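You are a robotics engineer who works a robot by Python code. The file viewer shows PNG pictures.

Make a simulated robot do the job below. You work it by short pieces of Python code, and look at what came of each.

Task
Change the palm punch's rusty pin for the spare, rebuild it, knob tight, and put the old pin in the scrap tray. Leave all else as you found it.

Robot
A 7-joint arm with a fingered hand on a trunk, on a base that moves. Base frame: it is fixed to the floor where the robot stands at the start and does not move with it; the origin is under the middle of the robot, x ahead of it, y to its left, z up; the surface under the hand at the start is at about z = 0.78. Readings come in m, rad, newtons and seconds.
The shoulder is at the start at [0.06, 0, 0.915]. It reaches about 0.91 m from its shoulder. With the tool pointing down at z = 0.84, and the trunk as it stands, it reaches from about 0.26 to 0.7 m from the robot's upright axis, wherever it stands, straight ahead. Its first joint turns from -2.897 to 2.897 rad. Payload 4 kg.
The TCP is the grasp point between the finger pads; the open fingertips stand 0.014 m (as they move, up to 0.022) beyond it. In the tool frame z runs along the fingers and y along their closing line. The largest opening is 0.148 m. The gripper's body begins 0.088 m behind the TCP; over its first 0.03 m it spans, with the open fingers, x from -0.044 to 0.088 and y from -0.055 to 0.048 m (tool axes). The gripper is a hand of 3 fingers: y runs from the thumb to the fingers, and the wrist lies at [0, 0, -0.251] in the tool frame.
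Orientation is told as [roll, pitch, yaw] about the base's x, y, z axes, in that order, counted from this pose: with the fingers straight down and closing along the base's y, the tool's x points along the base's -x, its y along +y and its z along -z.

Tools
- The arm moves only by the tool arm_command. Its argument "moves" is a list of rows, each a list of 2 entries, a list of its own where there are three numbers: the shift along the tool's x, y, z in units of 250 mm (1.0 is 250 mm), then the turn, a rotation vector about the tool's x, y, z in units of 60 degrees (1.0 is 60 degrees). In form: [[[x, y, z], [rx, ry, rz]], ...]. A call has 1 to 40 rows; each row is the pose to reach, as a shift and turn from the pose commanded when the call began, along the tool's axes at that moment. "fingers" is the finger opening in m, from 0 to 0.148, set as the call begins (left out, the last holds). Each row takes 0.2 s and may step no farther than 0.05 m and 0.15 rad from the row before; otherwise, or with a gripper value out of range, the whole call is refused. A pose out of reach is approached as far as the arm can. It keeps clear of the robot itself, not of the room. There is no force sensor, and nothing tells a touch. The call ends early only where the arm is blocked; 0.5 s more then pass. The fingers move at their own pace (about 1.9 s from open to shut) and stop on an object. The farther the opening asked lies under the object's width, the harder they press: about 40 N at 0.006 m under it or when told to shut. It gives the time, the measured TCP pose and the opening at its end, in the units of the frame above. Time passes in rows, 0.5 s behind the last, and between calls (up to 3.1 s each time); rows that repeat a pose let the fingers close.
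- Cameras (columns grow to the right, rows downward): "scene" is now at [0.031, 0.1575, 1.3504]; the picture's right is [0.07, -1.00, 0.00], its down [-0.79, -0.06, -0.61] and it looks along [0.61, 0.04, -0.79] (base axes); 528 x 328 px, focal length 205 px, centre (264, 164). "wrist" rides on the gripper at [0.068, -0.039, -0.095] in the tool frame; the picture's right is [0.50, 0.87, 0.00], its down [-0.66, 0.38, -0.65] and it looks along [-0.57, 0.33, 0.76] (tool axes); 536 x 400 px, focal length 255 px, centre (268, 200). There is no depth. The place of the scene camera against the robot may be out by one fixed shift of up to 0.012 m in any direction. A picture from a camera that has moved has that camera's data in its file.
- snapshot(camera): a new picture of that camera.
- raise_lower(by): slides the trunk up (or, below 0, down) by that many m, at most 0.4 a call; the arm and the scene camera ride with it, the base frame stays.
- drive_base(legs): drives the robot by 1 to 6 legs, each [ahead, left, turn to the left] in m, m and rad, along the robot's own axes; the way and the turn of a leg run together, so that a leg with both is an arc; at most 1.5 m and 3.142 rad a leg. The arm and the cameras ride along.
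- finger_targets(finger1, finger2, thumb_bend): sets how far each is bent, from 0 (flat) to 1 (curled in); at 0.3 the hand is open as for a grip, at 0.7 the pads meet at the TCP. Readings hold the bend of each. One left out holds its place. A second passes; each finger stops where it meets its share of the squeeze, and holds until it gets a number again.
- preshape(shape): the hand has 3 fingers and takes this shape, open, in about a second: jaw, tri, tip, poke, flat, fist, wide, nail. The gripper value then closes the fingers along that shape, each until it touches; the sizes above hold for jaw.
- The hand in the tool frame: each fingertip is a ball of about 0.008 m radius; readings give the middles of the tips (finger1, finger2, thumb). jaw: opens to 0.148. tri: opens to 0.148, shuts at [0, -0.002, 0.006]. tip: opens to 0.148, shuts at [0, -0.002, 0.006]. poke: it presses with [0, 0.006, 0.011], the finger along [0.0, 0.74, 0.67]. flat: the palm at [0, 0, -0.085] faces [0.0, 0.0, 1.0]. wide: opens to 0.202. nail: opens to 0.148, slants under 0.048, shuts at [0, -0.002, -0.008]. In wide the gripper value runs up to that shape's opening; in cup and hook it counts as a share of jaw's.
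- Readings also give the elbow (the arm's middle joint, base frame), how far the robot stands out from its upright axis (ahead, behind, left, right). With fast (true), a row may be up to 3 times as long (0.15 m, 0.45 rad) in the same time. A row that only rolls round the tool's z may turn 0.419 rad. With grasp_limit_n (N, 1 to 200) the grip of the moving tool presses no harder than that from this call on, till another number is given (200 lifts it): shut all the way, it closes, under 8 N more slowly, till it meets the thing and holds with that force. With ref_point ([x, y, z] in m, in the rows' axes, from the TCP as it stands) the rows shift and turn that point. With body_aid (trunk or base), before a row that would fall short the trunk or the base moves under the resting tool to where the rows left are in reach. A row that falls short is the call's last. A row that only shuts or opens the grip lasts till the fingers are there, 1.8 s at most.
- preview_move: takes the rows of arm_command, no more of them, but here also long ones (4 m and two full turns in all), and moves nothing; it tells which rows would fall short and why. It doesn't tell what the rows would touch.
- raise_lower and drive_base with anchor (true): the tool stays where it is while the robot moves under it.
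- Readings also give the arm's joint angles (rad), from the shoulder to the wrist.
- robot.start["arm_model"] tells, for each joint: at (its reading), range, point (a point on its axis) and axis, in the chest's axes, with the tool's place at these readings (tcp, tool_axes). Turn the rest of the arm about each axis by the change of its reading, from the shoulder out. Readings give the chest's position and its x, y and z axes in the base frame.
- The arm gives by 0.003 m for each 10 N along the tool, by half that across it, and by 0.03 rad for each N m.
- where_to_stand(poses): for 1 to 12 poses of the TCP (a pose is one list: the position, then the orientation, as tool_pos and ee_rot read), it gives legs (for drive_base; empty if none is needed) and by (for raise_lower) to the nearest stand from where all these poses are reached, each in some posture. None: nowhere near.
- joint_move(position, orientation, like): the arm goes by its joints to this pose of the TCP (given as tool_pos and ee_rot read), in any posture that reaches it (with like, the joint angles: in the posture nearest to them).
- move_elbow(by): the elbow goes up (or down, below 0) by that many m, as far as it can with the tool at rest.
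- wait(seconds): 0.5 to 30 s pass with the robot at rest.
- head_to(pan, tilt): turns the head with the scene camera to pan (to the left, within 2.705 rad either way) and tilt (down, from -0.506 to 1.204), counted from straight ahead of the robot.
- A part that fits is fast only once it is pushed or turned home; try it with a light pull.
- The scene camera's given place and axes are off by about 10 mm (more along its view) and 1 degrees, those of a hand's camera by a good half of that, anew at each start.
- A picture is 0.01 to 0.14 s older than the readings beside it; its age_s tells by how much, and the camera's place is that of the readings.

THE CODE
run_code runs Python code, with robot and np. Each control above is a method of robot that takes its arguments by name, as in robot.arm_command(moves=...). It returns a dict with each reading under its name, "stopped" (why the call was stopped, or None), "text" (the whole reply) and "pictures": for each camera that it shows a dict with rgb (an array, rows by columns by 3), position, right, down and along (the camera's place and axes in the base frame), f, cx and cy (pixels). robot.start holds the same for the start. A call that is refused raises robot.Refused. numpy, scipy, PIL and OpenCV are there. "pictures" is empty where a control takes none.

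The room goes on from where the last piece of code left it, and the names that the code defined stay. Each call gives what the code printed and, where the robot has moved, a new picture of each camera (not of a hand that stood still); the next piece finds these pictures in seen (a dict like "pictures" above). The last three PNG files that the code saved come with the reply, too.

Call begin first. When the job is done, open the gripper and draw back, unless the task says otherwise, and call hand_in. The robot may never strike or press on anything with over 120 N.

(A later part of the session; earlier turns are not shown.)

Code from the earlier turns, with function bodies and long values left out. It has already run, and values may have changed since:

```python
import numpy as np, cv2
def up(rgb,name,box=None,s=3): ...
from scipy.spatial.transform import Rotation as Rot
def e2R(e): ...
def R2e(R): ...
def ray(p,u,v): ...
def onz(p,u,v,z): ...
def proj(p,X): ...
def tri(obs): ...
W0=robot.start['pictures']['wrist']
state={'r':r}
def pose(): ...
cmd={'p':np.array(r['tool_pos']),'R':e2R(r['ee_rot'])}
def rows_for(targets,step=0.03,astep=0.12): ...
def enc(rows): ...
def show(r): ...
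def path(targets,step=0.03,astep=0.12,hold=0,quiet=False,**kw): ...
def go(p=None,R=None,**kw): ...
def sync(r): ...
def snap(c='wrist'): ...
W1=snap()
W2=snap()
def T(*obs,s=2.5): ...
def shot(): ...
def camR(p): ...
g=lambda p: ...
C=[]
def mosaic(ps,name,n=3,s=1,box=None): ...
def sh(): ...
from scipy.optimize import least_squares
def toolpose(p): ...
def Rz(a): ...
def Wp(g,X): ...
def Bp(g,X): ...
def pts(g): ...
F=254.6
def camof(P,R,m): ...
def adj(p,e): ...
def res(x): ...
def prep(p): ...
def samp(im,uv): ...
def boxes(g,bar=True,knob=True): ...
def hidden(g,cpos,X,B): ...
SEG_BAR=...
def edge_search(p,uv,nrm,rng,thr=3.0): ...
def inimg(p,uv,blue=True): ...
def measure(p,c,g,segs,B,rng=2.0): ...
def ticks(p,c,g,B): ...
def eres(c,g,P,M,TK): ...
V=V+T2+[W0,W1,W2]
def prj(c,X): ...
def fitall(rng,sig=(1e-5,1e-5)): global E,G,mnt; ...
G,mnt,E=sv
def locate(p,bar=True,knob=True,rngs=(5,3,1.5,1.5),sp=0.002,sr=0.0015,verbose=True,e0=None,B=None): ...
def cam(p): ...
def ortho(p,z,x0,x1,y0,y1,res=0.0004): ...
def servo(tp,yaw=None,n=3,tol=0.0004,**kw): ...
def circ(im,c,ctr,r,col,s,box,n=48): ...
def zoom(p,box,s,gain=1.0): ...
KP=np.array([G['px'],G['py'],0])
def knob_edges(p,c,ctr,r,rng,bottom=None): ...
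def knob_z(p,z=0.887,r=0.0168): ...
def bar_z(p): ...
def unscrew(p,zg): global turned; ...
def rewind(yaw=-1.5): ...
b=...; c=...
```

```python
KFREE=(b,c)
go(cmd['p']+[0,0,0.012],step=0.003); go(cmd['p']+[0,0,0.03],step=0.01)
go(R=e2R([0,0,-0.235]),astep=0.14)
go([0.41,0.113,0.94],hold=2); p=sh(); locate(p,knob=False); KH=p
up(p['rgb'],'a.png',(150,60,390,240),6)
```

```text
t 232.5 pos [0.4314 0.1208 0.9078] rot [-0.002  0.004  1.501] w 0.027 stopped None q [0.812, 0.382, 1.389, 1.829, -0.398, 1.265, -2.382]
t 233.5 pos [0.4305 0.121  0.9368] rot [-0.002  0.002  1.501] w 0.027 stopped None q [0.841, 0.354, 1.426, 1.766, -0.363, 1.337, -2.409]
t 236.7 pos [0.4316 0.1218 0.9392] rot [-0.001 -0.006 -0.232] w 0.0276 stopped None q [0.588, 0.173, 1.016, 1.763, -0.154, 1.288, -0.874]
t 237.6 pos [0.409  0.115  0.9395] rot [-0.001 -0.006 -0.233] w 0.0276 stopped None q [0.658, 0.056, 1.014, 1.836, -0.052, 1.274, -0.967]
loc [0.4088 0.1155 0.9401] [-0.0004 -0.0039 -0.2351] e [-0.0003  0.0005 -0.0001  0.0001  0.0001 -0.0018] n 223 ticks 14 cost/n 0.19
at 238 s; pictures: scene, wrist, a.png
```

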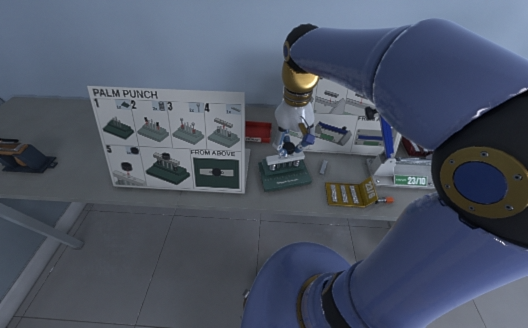

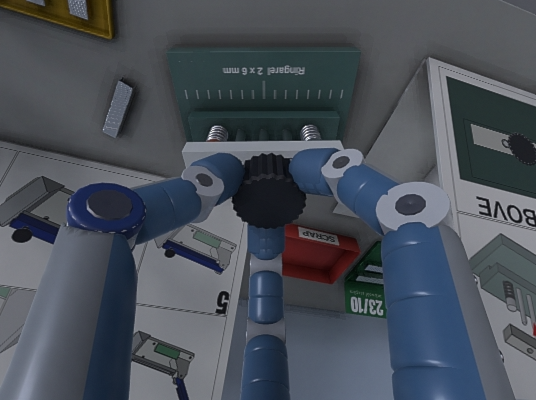

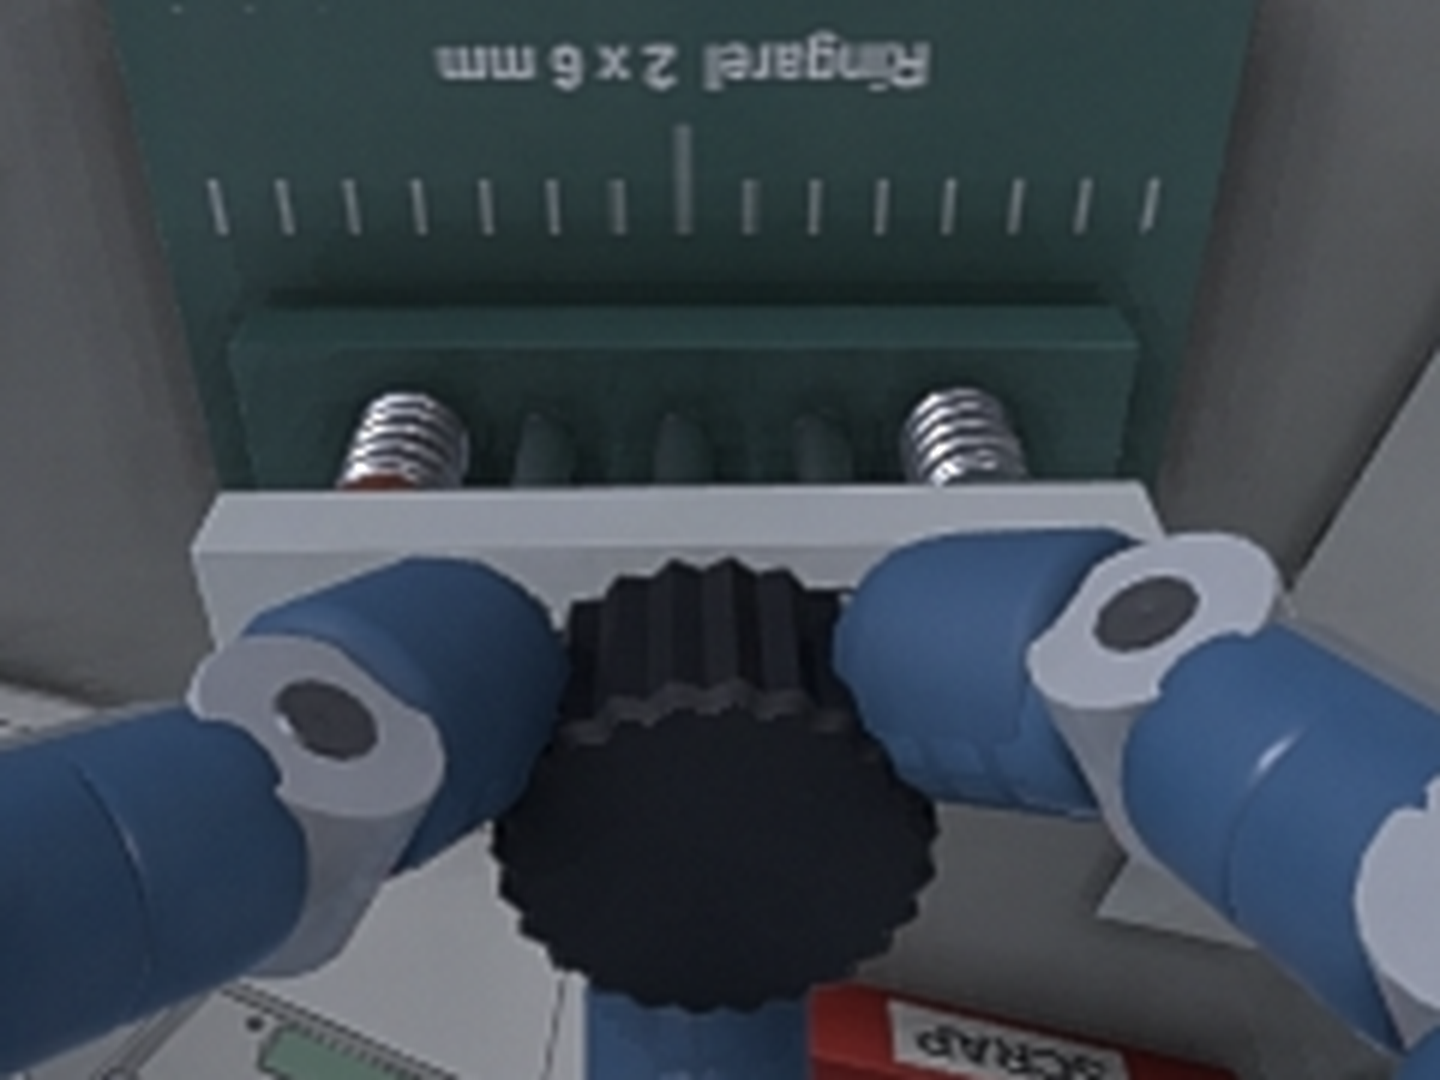

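```python
def rayc(c,u,v):
    d=c[1]@np.array([(u-268)/F,(v-200)/F,1]); return c[0],d/np.linalg.norm(d)
def tric(obs):
    A=np.zeros((3,3));b=np.zeros(3)
    for c,u,v in obs:
        o,d=rayc(c,u,v); M=np.eye(3)-np.outer(d,d); A+=M;b+=M@o
    X=np.linalg.solve(A,b); return X,[np.round(prj(c,X)-[u,v],1).tolist() for c,u,v in obs]
def onzc(c,u,v,z):
    o,d=rayc(c,u,v); return o+d*(z-o[2])/d[2]
for p_,e_ in zip(V,E): p_['c']=camof(*adj(p_,e_),mnt)
c13=C[13]['c']
for n,(u,v),s_ in(('R',(290,222),-1),('L',(1150,241),1)):
    f=lambda z: prj(c13,Wp(G,[G['xf'],s_*G['hw'],z[0]]))-[130+u/5,60+v/5]
    print(n,least_squares(f,[0.78]).x)
print(tric([(W0['c'],888/2.5,579/2.5),(W1['c'],833/2.5,459/2.5),(cam(W2),701/2.5,335/2.5)]))
KS=np.array([0.348,0.025,0])
r=robot.move_elbow(by=0.05); state['r']=r; show(r)
go(KS+[0,0,0.93],e2R([0,0,0.8])); go(KS+[0,0,0.825],hold=2); p=sh(); locate(p,knob=False)
```

```text
R [0.7816]
L [0.7815]
(array([0.5331, 0.2435, 0.7832]), [[-0.6, -0.1], [0.3, 0.4], [0.1, -0.4]])
t 238.4 pos [0.4089 0.1151 0.9395] rot [-0.001 -0.006 -0.232] w 0.0276 stopped None q [0.656, 0.058, 1.014, 1.834, -0.052, 1.274, -0.967]
t 240.7 pos [0.3474 0.0258 0.9306] rot [-0.001 -0.005  0.797] w 0.0274 stopped None q [0.668, -0.257, 0.632, 2.1, 0.159, 1.25, -2.471]
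t 242.4 pos [0.3451 0.0243 0.825 ] rot [-0.002 -0.003  0.805] w 0.0274 stopped None q [0.635, -0.089, 0.693, 2.328, 0.073, 0.881, -2.367]
loc [0.3461 0.0268 0.8228] [-0.0007 -0.001   0.8038] e [ 0.0014  0.0022 -0.002   0.0003  0.001  -0.0005] n 106 ticks 7 cost/n 0.34
at 242 s; pictures: scene, wrist
```

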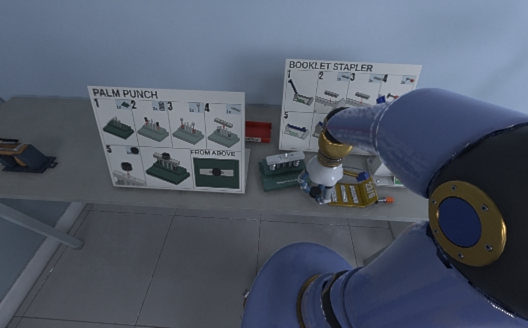

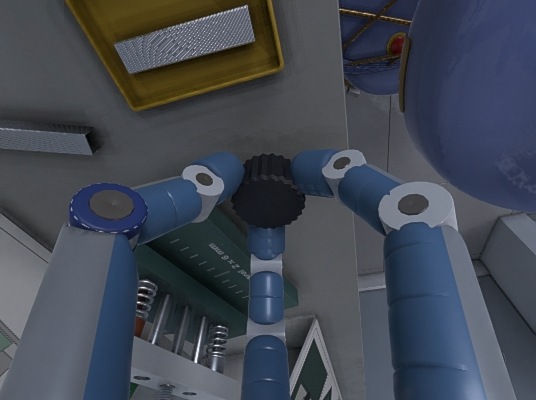

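```python
up(p['rgb'][::-1,::-1],'b.png',(250,0,450,200),6)
go([0.349,0.025,0.802],step=0.01,hold=1); 
for z in (0.799,0.7975,0.796,0.7945):
    go([0.349,0.025,z],hold=1); p=sh(); prep(p); print(z,p['P'])
```

```text
t 243.7 pos [0.3481 0.0259 0.8027] rot [-0.002 -0.003  0.805] w 0.0274 stopped None q [0.625, -0.024, 0.709, 2.358, 0.021, 0.801, -2.306]
t 244.6 pos [0.3469 0.0275 0.8003] rot [-0.002 -0.003  0.805] w 0.0274 stopped None q [0.623, -0.016, 0.71, 2.361, 0.014, 0.791, -2.297]
0.799 [0.3471 0.0275 0.8003]
t 245.5 pos [0.3476 0.0269 0.7982] rot [-0.002 -0.003  0.805] w 0.0274 stopped None q [0.621, -0.009, 0.712, 2.365, 0.009, 0.782, -2.29]
0.7975 [0.3472 0.0276 0.7979]
t 246.4 pos [0.3484 0.0261 0.7972] rot [-0.002 -0.003  0.805] w 0.0274 stopped None q [0.62, -0.005, 0.712, 2.365, 0.003, 0.778, -2.286]
0.796 [0.3479 0.027  0.7975]
t 247.3 pos [0.3483 0.0265 0.7964] rot [-0.002 -0.003  0.805] w 0.0278 stopped None q [0.621, -0.002, 0.71, 2.367, 0.002, 0.775, -2.286]
0.7945 [0.3481 0.0266 0.7959]
at 247 s; pictures: scene, wrist, b.png
```

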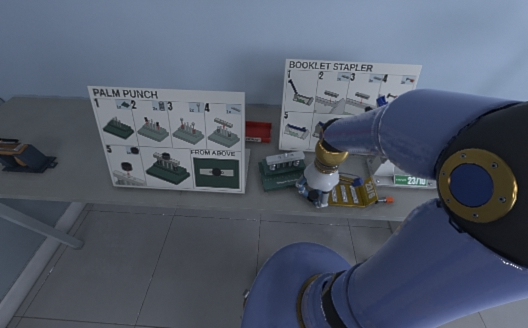

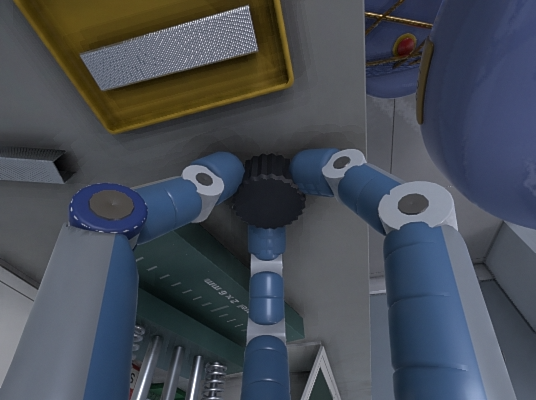

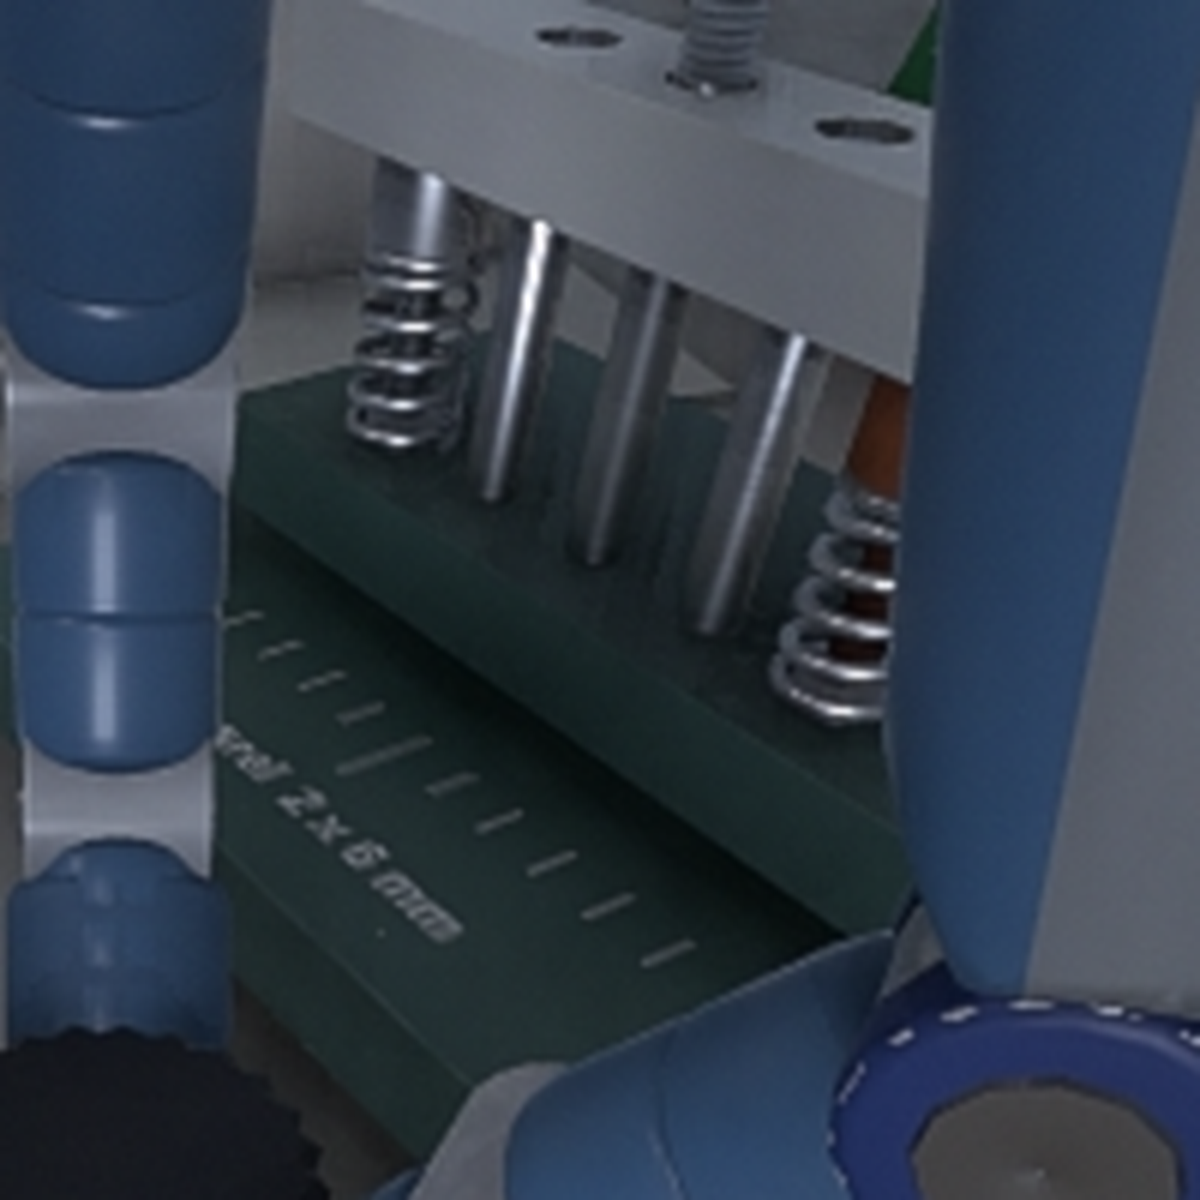

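```python
go([0.349,0.025,0.7935],hold=1)
go([0.349,0.025,0.7942],fingers=0.046,hold=4)
go([0.349,0.025,0.83],step=0.01,hold=1); KT=sh()
go([0.349,0.03,0.92]); 
go([0.40,0.11,0.93],e2R([0,0,-0.235]),fingers=0.06,hold=2); p=sh(); locate(p,knob=False); B1=p
up(KT['rgb'],'a.png',None,2); up(p['rgb'],'b.png',(150,60,390,240),6)
```

```text
t 248.2 pos [0.3496 0.0256 0.7946] rot [-0.002 -0.003  0.805] w 0.028 stopped None q [0.62, 0.002, 0.712, 2.365, -0.003, 0.773, -2.281]
t 250.2 pos [0.3497 0.0256 0.7944] rot [-0.002 -0.003  0.805] w 0.0476 stopped None q [0.62, 0.003, 0.712, 2.363, -0.003, 0.773, -2.281]
t 251.5 pos [0.3481 0.0269 0.8323] rot [-0.002 -0.003  0.805] w 0.0474 stopped None q [0.62, -0.093, 0.681, 2.307, 0.075, 0.906, -2.363]
t 252.7 pos [0.3488 0.0322 0.9213] rot [-0.004 -0.004  0.805] w 0.0474 stopped None q [0.689, -0.251, 0.674, 2.121, 0.166, 1.22, -2.463]
t 255.1 pos [0.3973 0.1113 0.9311] rot [ 0.    -0.008 -0.235] w 0.0602 stopped None q [0.766, 0.002, 1.089, 1.901, -0.005, 1.236, -1.012]
loc [0.3976 0.1124 0.93  ] [ 0.0008 -0.0076 -0.2386] e [ 0.0005  0.0001 -0.0014  0.0008 -0.0002 -0.0053] n 216 ticks 14 cost/n 0.27
at 255 s; pictures: scene, wrist, a.png, b.png
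```

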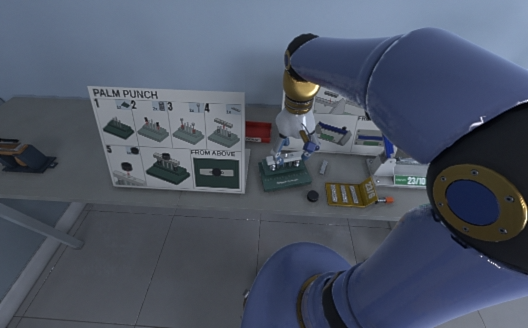

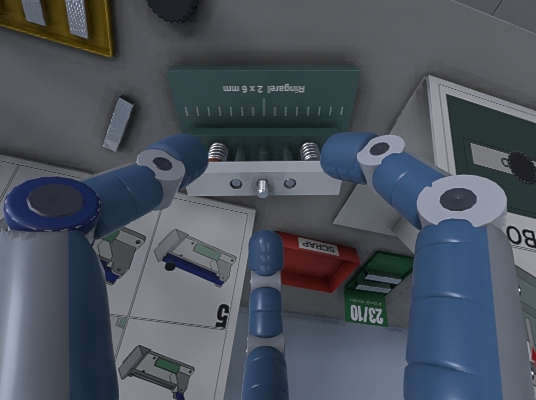

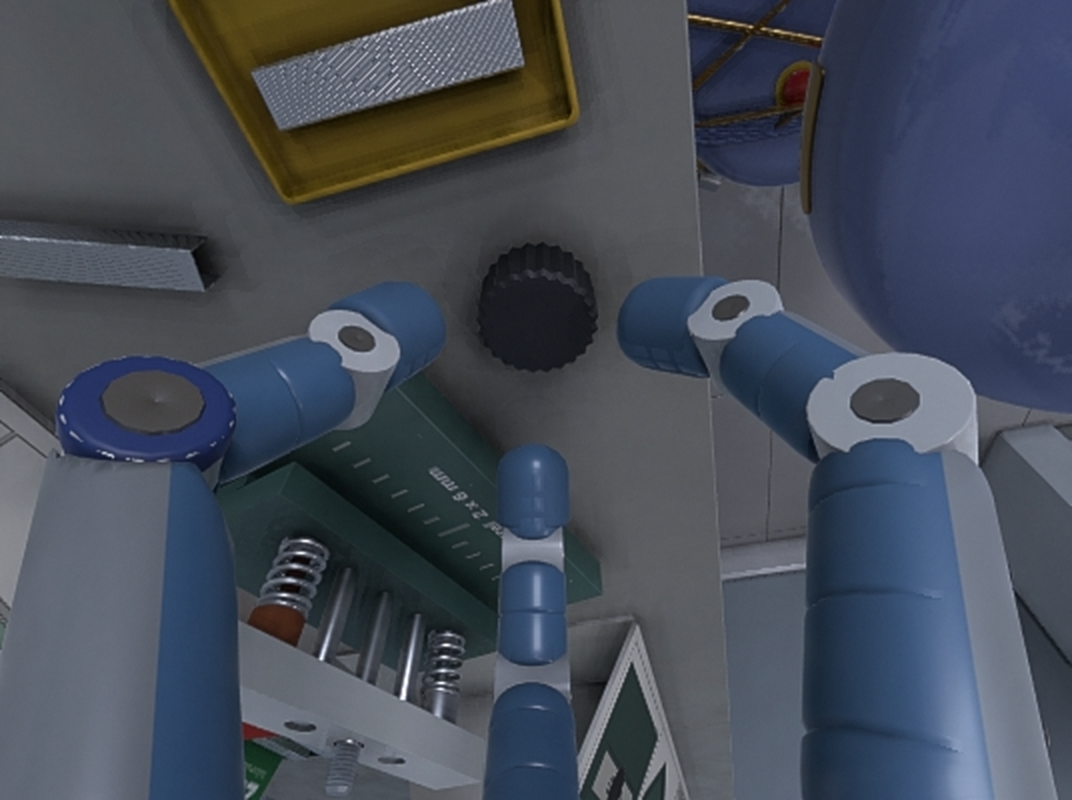

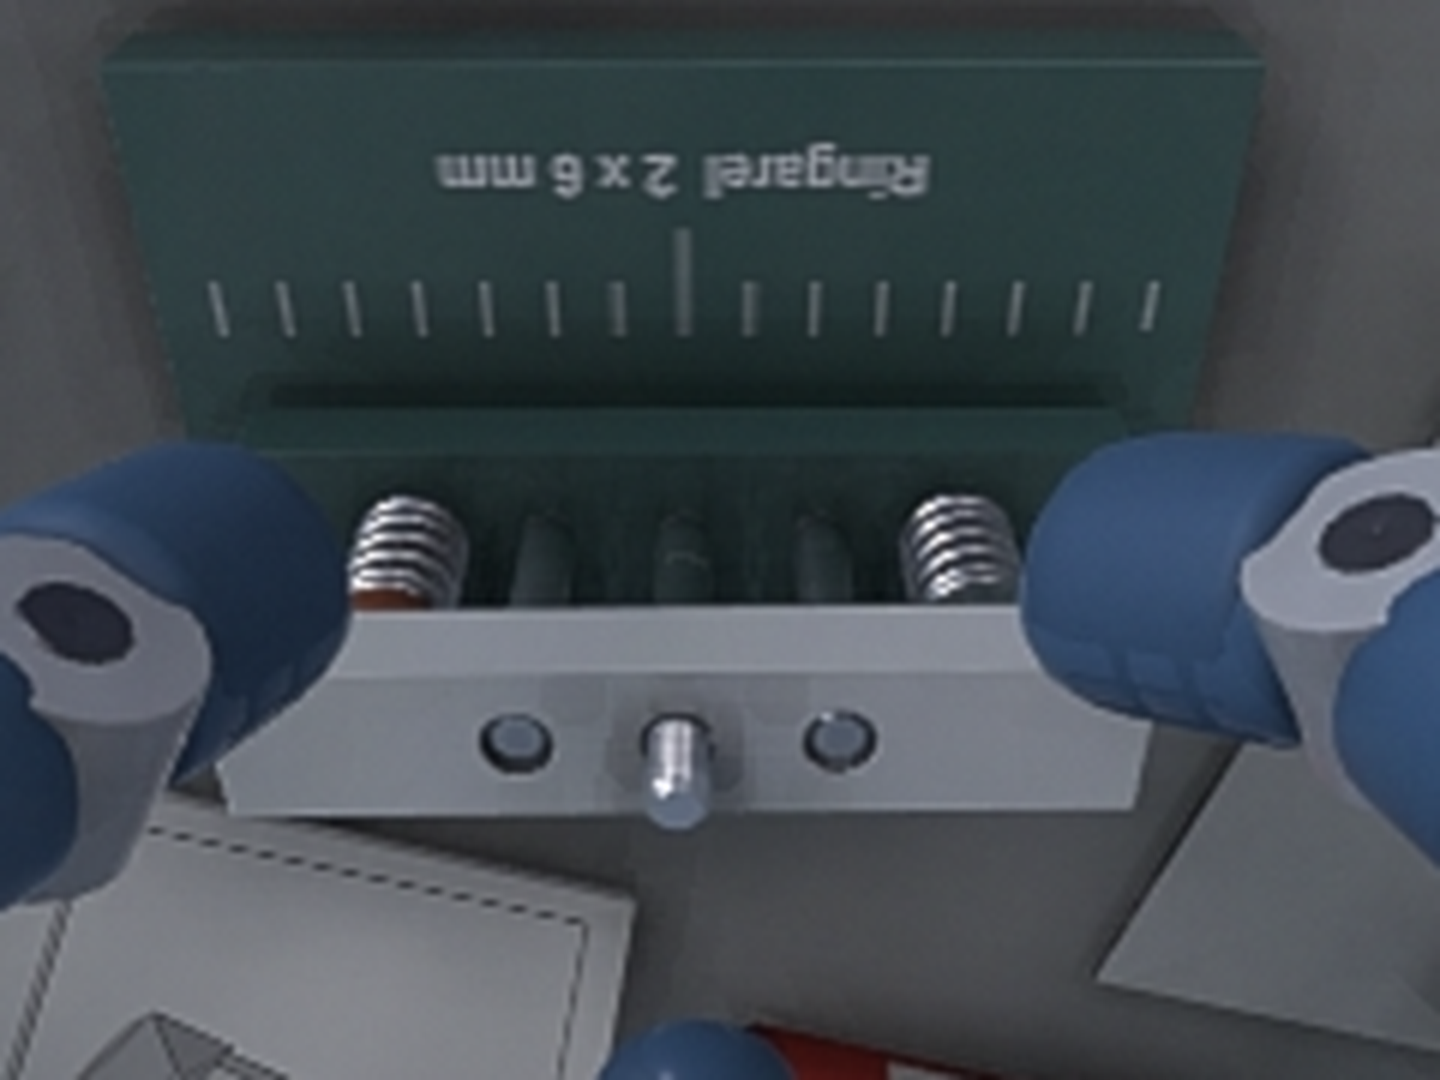

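```python
YB=G['psi']-np.pi/2
BG=Wp(G,[0.0063,0,0])
go(BG+[0,0,0.92],e2R([0,0,YB]))
p=servo(BG+[0,0,0.895],YB,knob=False)
cmd['p']=p['LP'].copy(); p=servo(BG+[0,0,0.8712],YB,n=2,knob=False); B2=p
r=go(fingers=0.02,grasp_limit_n=15,hold=4); print(r['fingertips'],r['bend']); p=sh(); locate(p,knob=False); B3=p
mosaic([B2,B3],'a.png',2,3,(130,30,410,290))
```

```text
t 257.4 pos [0.4381 0.1239 0.9207] rot [-0.001 -0.003 -1.282] w 0.0602 stopped None q [0.51, 0.208, 0.946, 1.778, -0.18, 1.246, 0.195]
loc [0.4369 0.1221 0.8938] [ 0.0027 -0.0034 -1.2881] e [ 0.0004 -0.0001 -0.0007 -0.0003 -0.0017 -0.0089] n 245 ticks 8 cost/n 0.23
loc [0.439  0.1215 0.8956] [ 0.0037 -0.0025 -1.2881] e [-0.0003 -0.0001  0.0002 -0.0008 -0.0035 -0.01  ] n 247 ticks 8 cost/n 0.25
loc [0.4379 0.1215 0.8955] [ 0.0024 -0.0041 -1.2879] e [-0.0002  0.0004 -0.0001  0.0001 -0.0018 -0.008 ] n 242 ticks 8 cost/n 0.25
loc [0.4384 0.1215 0.871 ] [ 0.0019 -0.0033 -1.2885] e [ 0.0003 -0.0011 -0.      0.0002 -0.0016 -0.0094] n 270 ticks 7 cost/n 0.29
t 262.1 pos [0.4392 0.1225 0.8719] rot [ 0.001 -0.003 -1.278] w 0.0242 stopped None q [0.508, 0.274, 0.958, 1.88, -0.251, 1.114, 0.253]
[[0.0064, 0.0101, 0.0022], [-0.0074, 0.0097, 0.0012], [-0.0004, -0.0221, 0.0055]] [0.7, 0.7, 0.62]
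loc [0.439  0.1218 0.8703] [ 0.0004 -0.004  -1.2814] e [ 0.0007 -0.0009 -0.0007 -0.0011 -0.     -0.0025] n 227 ticks 7 cost/n 0.41
at 262 s; pictures: scene, wrist, a.png
```

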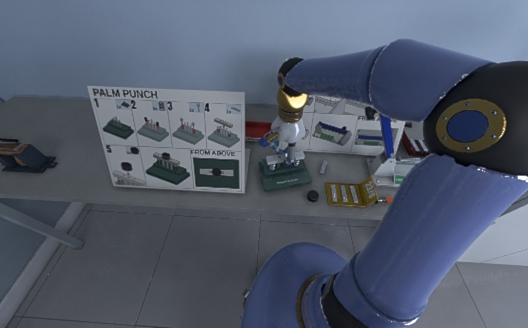

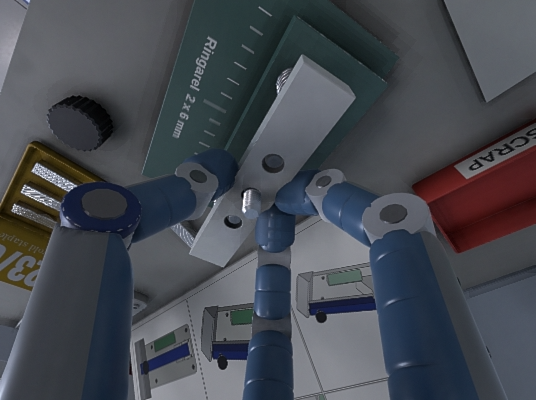

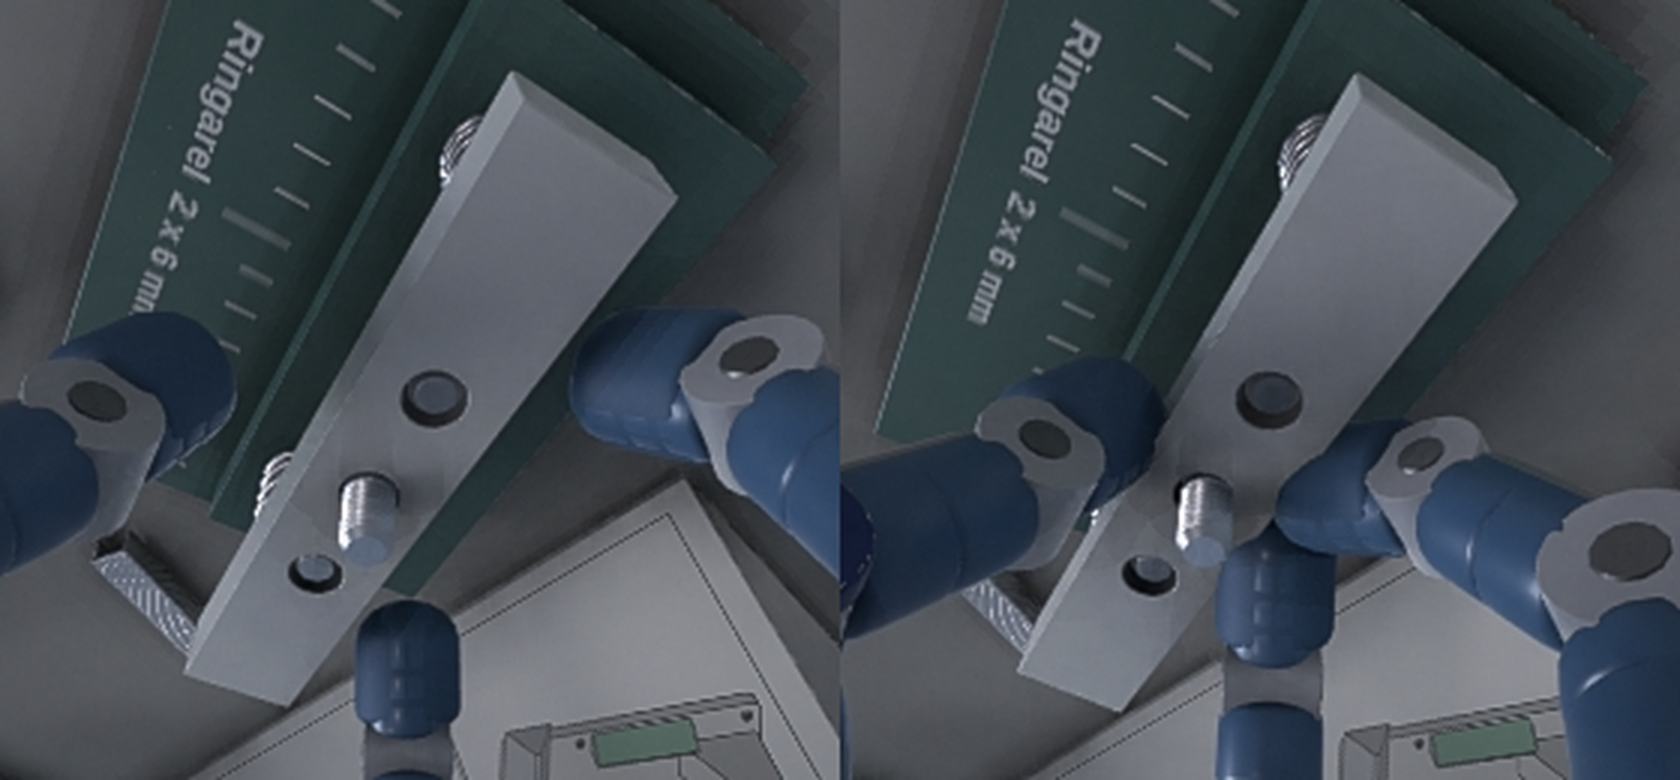

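```python
go(fingers=0.06,hold=4,grasp_limit_n=12)
BG=Wp(G,[0.002,0,0])
cmd['p']=B2['LP'].copy(); p=servo(BG+[0,0,0.8708],YB,n=2,knob=False)
def ft(**k):
    r=robot.finger_targets(**k); state['r']=r; print(r['fingertips'],r['bend'],r['width'],r['tool_pos']); return r
ft(finger1=0.555,finger2=0.555,thumb_bend=0.61)
ft(finger1=0.59,finger2=0.59,thumb_bend=0.68)
p=sh(); locate(p,knob=False); B3=p
up(p['rgb'],'a.png',(130,30,410,290),4)
```

```text
t 263.9 pos [0.4392 0.1225 0.8722] rot [ 0.001 -0.003 -1.278] w 0.061 stopped None q [0.508, 0.274, 0.958, 1.88, -0.251, 1.115, 0.253]
loc [0.4346 0.1219 0.8709] [ 0.0019 -0.0014 -1.293 ] e [ 0.0007 -0.0003  0.0002  0.0003 -0.0013 -0.0054] n 280 ticks 7 cost/n 0.24
loc [0.4336 0.1205 0.8705] [ 0.0021 -0.0011 -1.2925] e [ 0.001  -0.0004 -0.0005  0.0005 -0.0006 -0.0058] n 281 ticks 7 cost/n 0.25
[[0.0309, 0.0185, 0.0064], [-0.0316, 0.0174, 0.0062], [0.0006, -0.0249, 0.005]] [0.55, 0.55, 0.6] 0.0383 [0.4324, 0.1214, 0.871]
[[0.0261, 0.0154, 0.0066], [-0.0245, 0.0163, 0.0067], [0.0005, -0.0168, 0.0077]] [0.58, 0.58, 0.67] 0.026 [0.4334, 0.1215, 0.8706]
loc [0.4336 0.1204 0.8708] [ 0.0019 -0.0018 -1.2866] e [ 0.0006 -0.0004 -0.0003 -0.0002 -0.0011 -0.0001] n 238 ticks 7 cost/n 0.22
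at 268 s; pictures: scene, wrist, a.png
```

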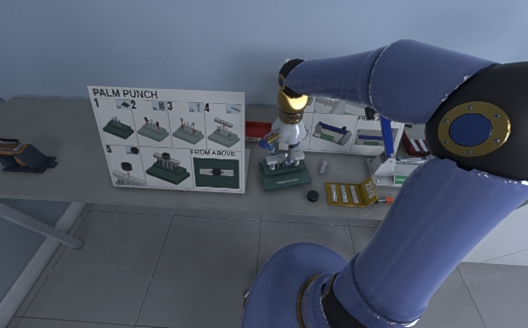

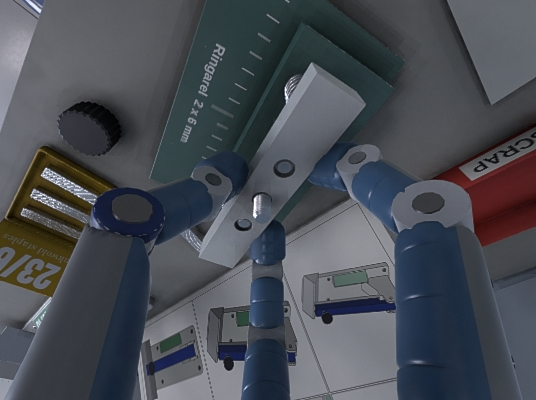

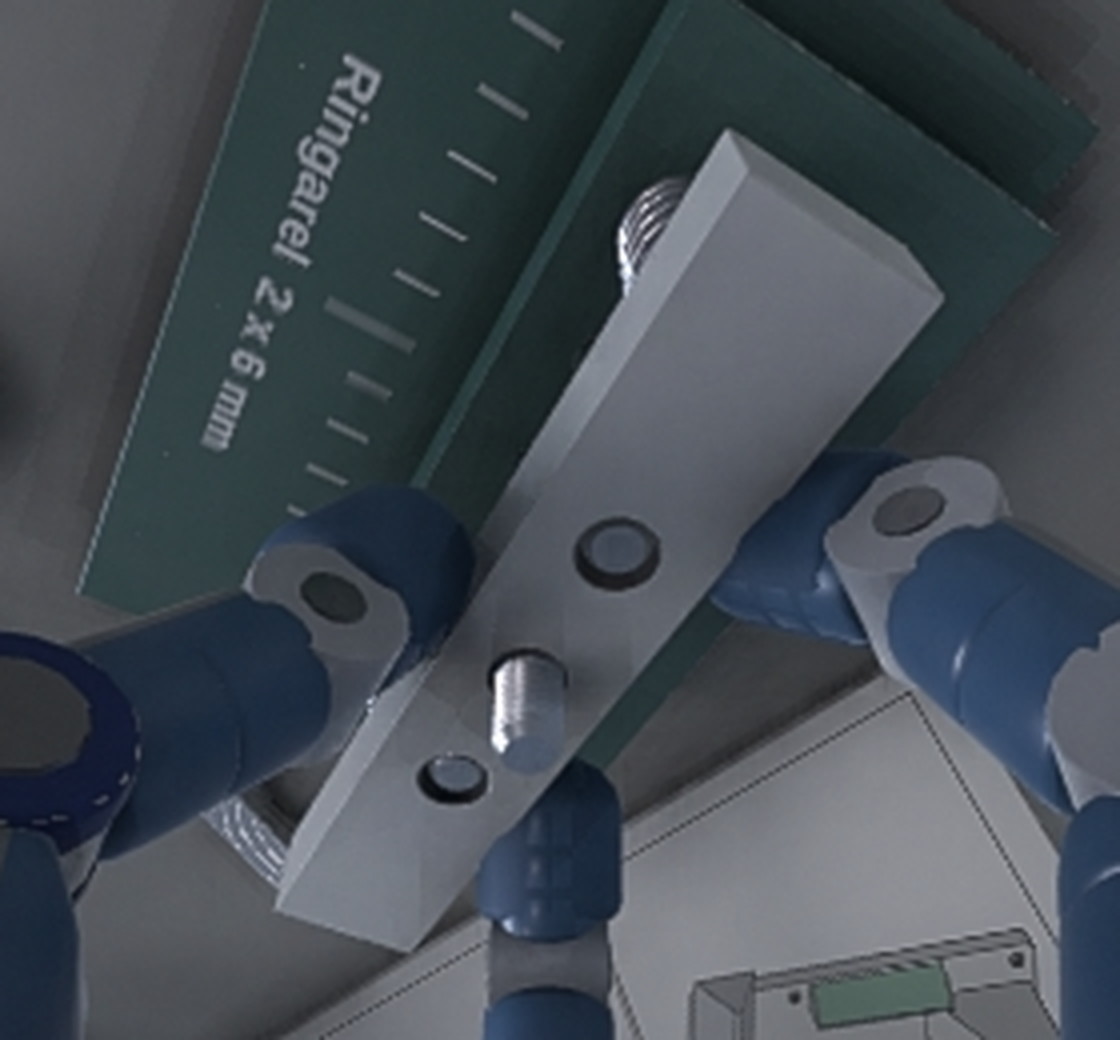

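```python
BH=G['z1']-G['z0']
def barpts(T):
    t,R=T; d={}
    for s,n in((1,'L'),(-1,'R')):
        for f,m in((-1,'F'),(1,'B')):
            d['u'+m+n]=t+R@[f*G['bhw'],s*G['bhl'],BH/2]; d['l'+m+n]=t+R@[f*G['bhw'],s*G['bhl'],-BH/2]
    return d
SEG_BAR2=SEG_BAR+[('u'+k,'l'+k) for k in('FL','FR','BL','BR')]
def bar_fit(p,T0,rngs=(6,4,2,1.5),c=None,sp=0.003,sr=0.05,verbose=True):
    prep(p); c=cam(p) if c is None else c; x=np.zeros(6)
    TT=lambda x:(T0[0]+x[:3],Rot.from_rotvec(x[3:]).as_matrix()@T0[1])
    for rng in rngs:
        T=TT(x); P=barpts(T); M=[]; B=[(lambda g,X:np.asarray(X,float)@T[1].T+T[0],[-G['bhw'],-G['bhl'],-BH/2],[G['bhw'],G['bhl'],BH/2])]
        for a,b in SEG_BAR2:
            n=int(np.clip(np.linalg.norm(prj(c,P[a])-prj(c,P[b]))/3,3,60)); t=np.linspace(0.08,0.92,n)
            X=P[a]+t[:,None]*(P[b]-P[a]); uv=prj(c,X); d=uv[-1]-uv[0]; d/=np.linalg.norm(d); nr=np.tile([-d[1],d[0]],(n,1))
            ok=inimg(p,uv)&~hidden(G,c[0],X,B)
            if a[0]==b[0]:
                tw={'u':'l','l':'u'}[a[0]]; X2=P[tw+a[1:]]+t[:,None]*(P[tw+b[1:]]-P[tw+a[1:]]); ok&=~((np.abs(((prj(c,X2)-uv)*nr).sum(1))<max(3,rng+1))&~hidden(G,c[0],X2,B))
            q,k,st=edge_search(p,uv,nr,rng); ok&=k
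            if ok.sum()>=2: M.append((a,b,t[ok],q[ok],nr[ok]))
        def f(x):
            r=eres(c,G,barpts(TT(x)),M,([],[])); return np.r_[x[:3]/sp,x[3:]/sr,np.sign(r)*np.sqrt(np.log1p(r*r))]
        s=least_squares(f,x,x_scale=0.001); x=s.x
    T=TT(x); p['bar']=T
    if verbose:
        Rp=Rz(G['psi']); print('bar in punch frame',Rp.T@(T[0]-KP),'rot',Rot.from_matrix(Rp.T@T[1]).as_rotvec(),'n',len(s.fun),'c/n %.2f'%(s.cost/len(s.fun)))
    return T
def draw_bar(p,T,box,s,name):
    im=zoom(p,box,s,1.2); P=barpts(T); c=cam(p)
    for a,b in SEG_BAR2:
        for t in np.linspace(0,1,30):
            q=(prj(c,P[a]+t*(P[b]-P[a]))-box[:2])*s; cv2.circle(im,(int(q[0]),int(q[1])),1,(255,0,0),-1)
    up(im,name,None,1)
def tpose(p): return (p['LP'],p['LR']) if 'LP' in p else (p['P'],p['R'])
def to_hand(p,T): P,R=tpose(p); return R.T@(T[0]-P),R.T@T[1]
def from_hand(p,H): P,R=tpose(p); return P+R@H[0],R@H[1]
def barB(T,m=0.001): return (lambda g,X:np.asarray(X,float)@T[1].T+T[0],[-G['bhw']-m,-G['bhl']-m,-BH/2-m],[G['bhw']+m,G['bhl']+m,BH/2+m])
def loc_with_bar(p,H,**k):
    prep(p); T=from_hand(p,H); locate(p,bar=False,B=boxes(G,False,False)+[barB(T)],**k); T=bar_fit(p,from_hand(p,H)); return T,to_hand(p,T)
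BAR0=(KP+[0,0,(G['z0']+G['z1'])/2],Rz(G['psi']))
T=bar_fit(p,BAR0); HB=to_hand(p,T); print(HB[0])
cmd['p']=p['LP'].copy()
for dz in (0.004,0.006):
    r=go(cmd['p']+[0,0,dz],step=0.002,hold=1); print(r['fingertips']); p=sh(); T,HB=loc_with_bar(p,HB); print(HB[0])
draw_bar(p,T,np.array([130,30,410,290]),4,'a.png')
```

```text
bar in punch frame [-0.0001  0.      0.8636] rot [0.007  0.0062 0.0026] n 189 c/n 0.13
[-0.     -0.0014  0.0072]
t 268.6 pos [0.4337 0.1205 0.8753] rot [ 0.001 -0.001 -1.288] w 0.0271 stopped None q [0.524, 0.246, 0.962, 1.89, -0.227, 1.117, 0.241]
[[0.0247, 0.017, 0.0058], [-0.0254, 0.0173, 0.0056], [0.0005, -0.0168, 0.0077]]
loc [0.4338 0.1199 0.875 ] [ 0.0019 -0.0015 -1.2874] e [ 0.0009 -0.0002 -0.0003  0.0001 -0.0006  0.0006] n 122 ticks 7 cost/n 0.24
bar in punch frame [ 0.0005 -0.0004  0.8678] rot [ 0.0009 -0.0311  0.005 ] n 197 c/n 0.15
[ 0.0001 -0.0009  0.0071]
t 269.5 pos [0.4345 0.1206 0.8814] rot [ 0.    -0.003 -1.288] w 0.0271 stopped None q [0.525, 0.241, 0.963, 1.878, -0.22, 1.134, 0.236]
[[0.0247, 0.017, 0.0058], [-0.0254, 0.0173, 0.0056], [0.0005, -0.0168, 0.0077]]
loc [0.4342 0.1199 0.8803] [ 0.0003 -0.0029 -1.2868] e [ 0.0005 -0.0004 -0.0008 -0.0006 -0.0003  0.0015] n 101 ticks 7 cost/n 0.27
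bar in punch frame [ 0.0007 -0.0004  0.8726] rot [ 0.0171 -0.0108  0.0061] n 200 c/n 0.15
[ 0.0001 -0.001   0.0076]
at 270 s; pictures: scene, wrist, a.png
```

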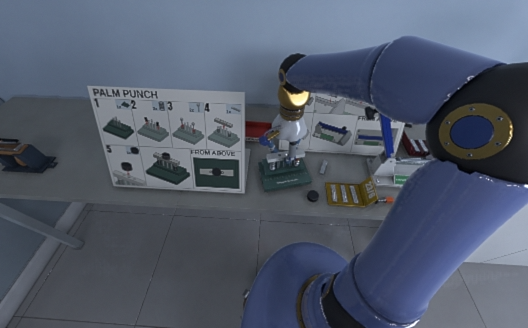

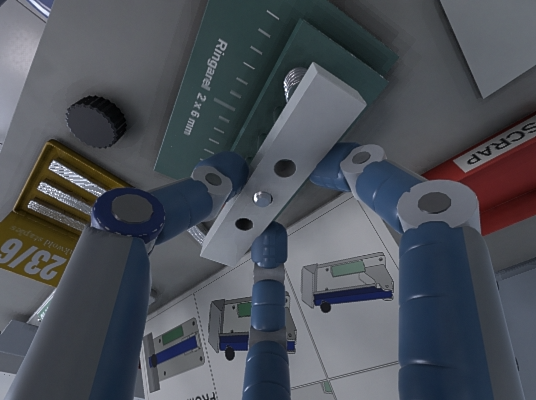

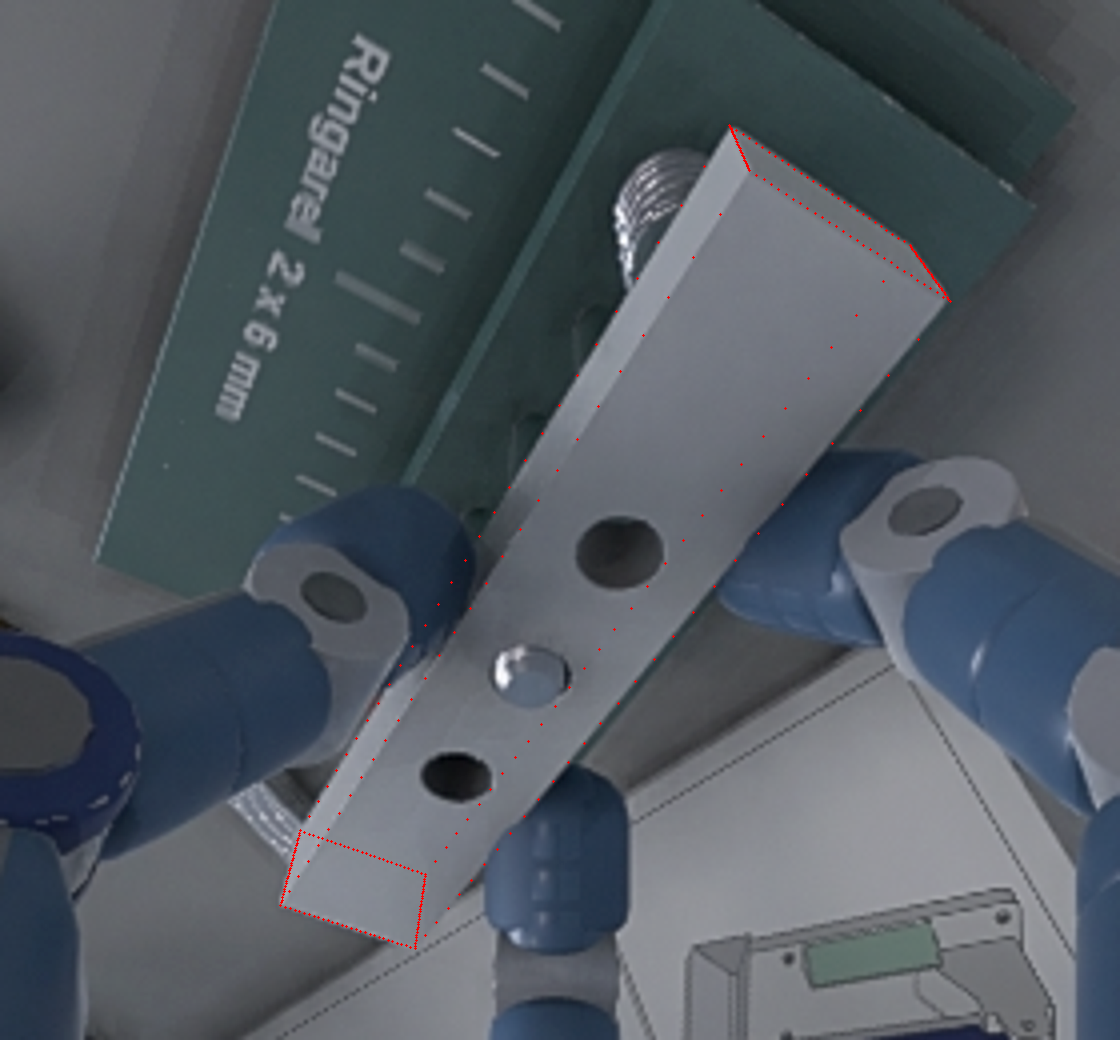

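```python
for dz in (0.008,0.012,0.015):
    r=go(cmd['p']+[-0.0002,0.0001,dz],step=0.003,hold=1); print(r['fingertips']); p=sh(); T,HB=loc_with_bar(p,HB); print(HB[0])
draw_bar(p,T,np.array([130,30,410,290]),4,'a.png')
```

```text
t 270.4 pos [0.4339 0.1185 0.8893] rot [ 0.001 -0.001 -1.288] w 0.027 stopped None q [0.534, 0.227, 0.965, 1.864, -0.206, 1.154, 0.222]
[[0.0253, 0.0161, 0.0057], [-0.0254, 0.0173, 0.0056], [0.0005, -0.0168, 0.0077]]
loc [0.4342 0.1196 0.888 ] [ 0.0027 -0.0023 -1.2885] e [ 0.0003  0.0002 -0.0009 -0.0004 -0.0008 -0.0008] n 105 ticks 8 cost/n 0.25
bar in punch frame [ 0.0008 -0.0007  0.8805] rot [ 0.0135 -0.0175  0.0139] n 194 c/n 0.17
[ 0.0002 -0.0009  0.0076]
t 271.7 pos [0.4338 0.1219 0.9026] rot [ 0.001 -0.003 -1.288] w 0.027 stopped None q [0.538, 0.211, 0.969, 1.84, -0.19, 1.187, 0.209]
[[0.0252, 0.0177, 0.0062], [-0.025, 0.0183, 0.0066], [0.0005, -0.0168, 0.0077]]
loc [0.4341 0.1206 0.8999] [ 0.0016 -0.003  -1.2865] e [ 0.0011 -0.0009 -0.0019 -0.0007 -0.0001  0.0012] n 92 ticks 9 cost/n 0.30
bar in punch frame [0.0013 0.0003 0.8924] rot [ 0.0142 -0.0244  0.0211] n 195 c/n 0.14
[ 0.0002 -0.0005  0.0075]
t 273.5 pos [0.4328 0.1229 0.9168] rot [ 0.001 -0.001 -1.288] w 0.027 stopped None q [0.541, 0.194, 0.97, 1.803, -0.171, 1.232, 0.195]
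[[0.0252, 0.0177, 0.0062], [-0.025, 0.0183, 0.0066], [0.0005, -0.0168, 0.0077]]
loc [0.4337 0.1215 0.9156] [ 0.0008 -0.0026 -1.2866] e [ 0.0003 -0.0003 -0.0018 -0.0006 -0.0002  0.001 ] n 83 ticks 10 cost/n 0.36
bar in punch frame [0.0012 0.0014 0.9082] rot [ 0.0165 -0.0236  0.0217] n 193 c/n 0.17
[ 0.0003 -0.0005  0.0074]
at 274 s; pictures: scene, wrist, a.png
```

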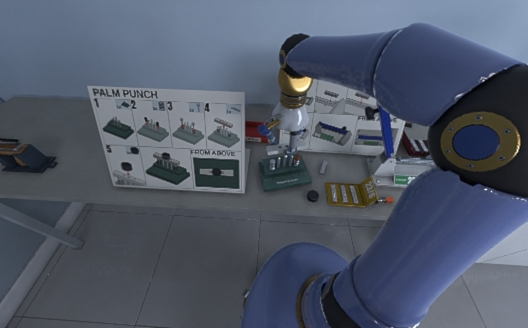

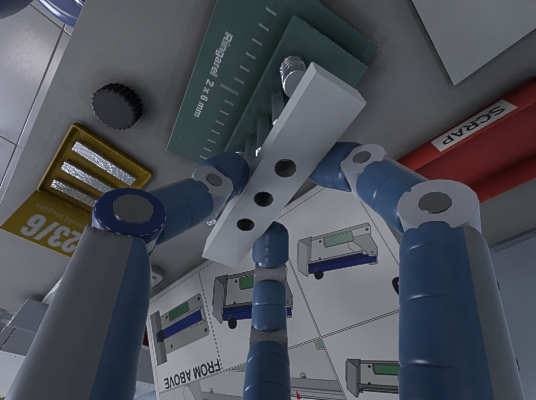

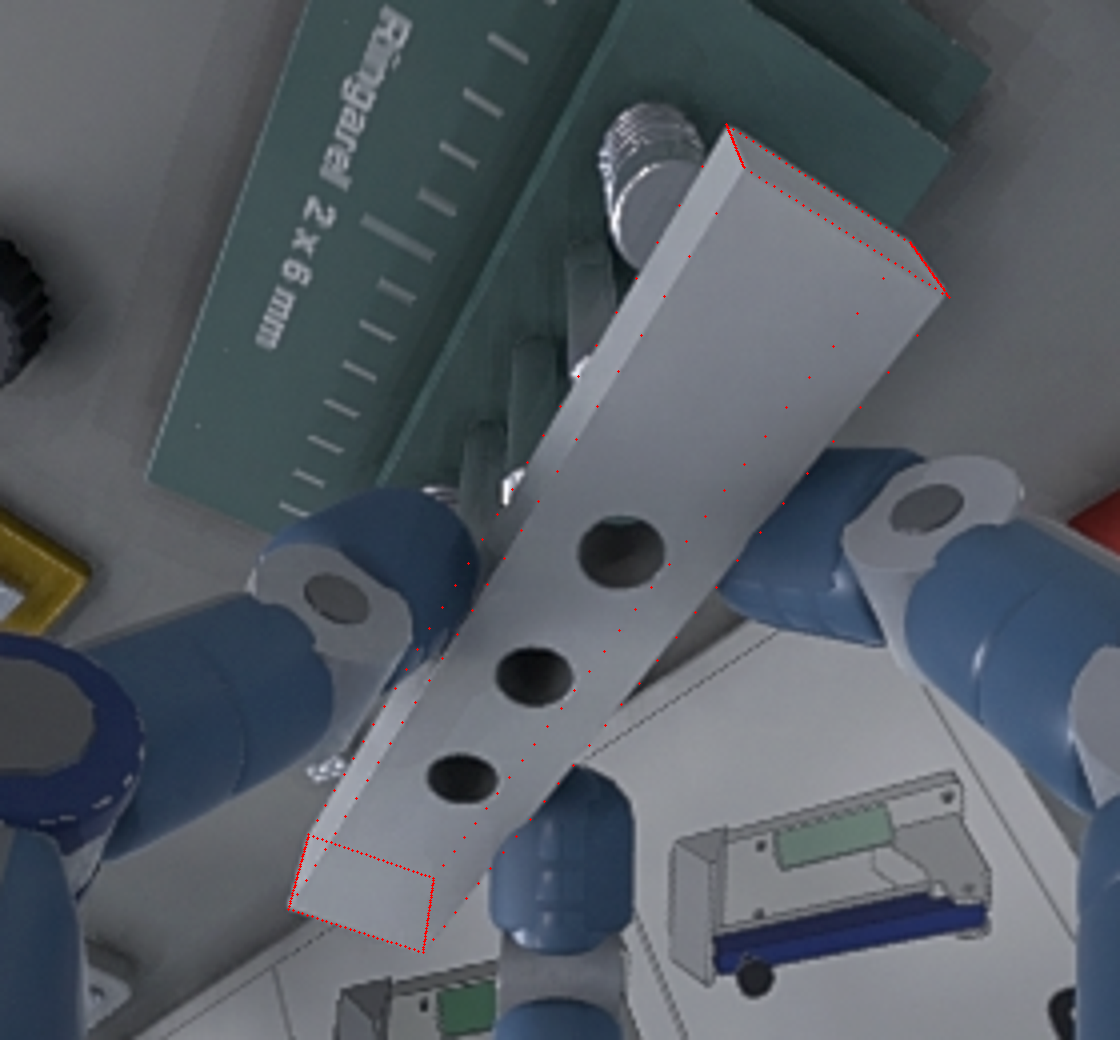

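```python
BS=Wp(G,[-0.098,0.03,0]); print(BS)
cmd['p']=p['LP'].copy()
go(BS+[0,0,0.92],step=0.015); go(BS+[0,0,0.86],step=0.015,hold=1); p=sh(); T,HB=loc_with_bar(p,HB)
go(BS+[0,0,0.81],step=0.012,hold=1); p=sh(); T,HB=loc_with_bar(p,HB); print(HB[0])
```

```text
[0.3299 0.1211 0.    ]
t 275.3 pos [0.3297 0.1201 0.9204] rot [ 0.003 -0.003 -1.286] w 0.027 stopped None q [0.623, -0.288, 0.873, 2.105, 0.23, 1.229, -0.133]
t 276.6 pos [0.3297 0.1209 0.8599] rot [ 0.    -0.003 -1.288] w 0.027 stopped None q [0.632, -0.182, 0.965, 2.234, 0.173, 1.018, -0.049]
loc [0.3298 0.1215 0.8588] [ 0.0009 -0.0029 -1.2901] e [-0.      0.0003 -0.0008  0.0001 -0.0001 -0.0031] n 82 ticks 5 cost/n 0.22
bar in punch frame [-0.0984  0.0305  0.8512] rot [ 0.0123 -0.0284  0.0161] n 192 c/n 0.12
t 278.2 pos [0.3316 0.1226 0.8103] rot [ 0.001 -0.003 -1.286] w 0.027 stopped None q [0.639, -0.019, 1.052, 2.316, 0.019, 0.834, 0.117]
loc [0.3326 0.1219 0.8102] [ 0.001  -0.0028 -1.2979] e [ 0.0006  0.0002 -0.001   0.0001 -0.0002 -0.0109] n 103 ticks 7 cost/n 0.36
bar in punch frame [-0.0956  0.0301  0.8025] rot [ 0.0117 -0.0263  0.0093] n 195 c/n 0.13
[ 0.0002 -0.0004  0.0077]
at 278 s; pictures: scene, wrist
```

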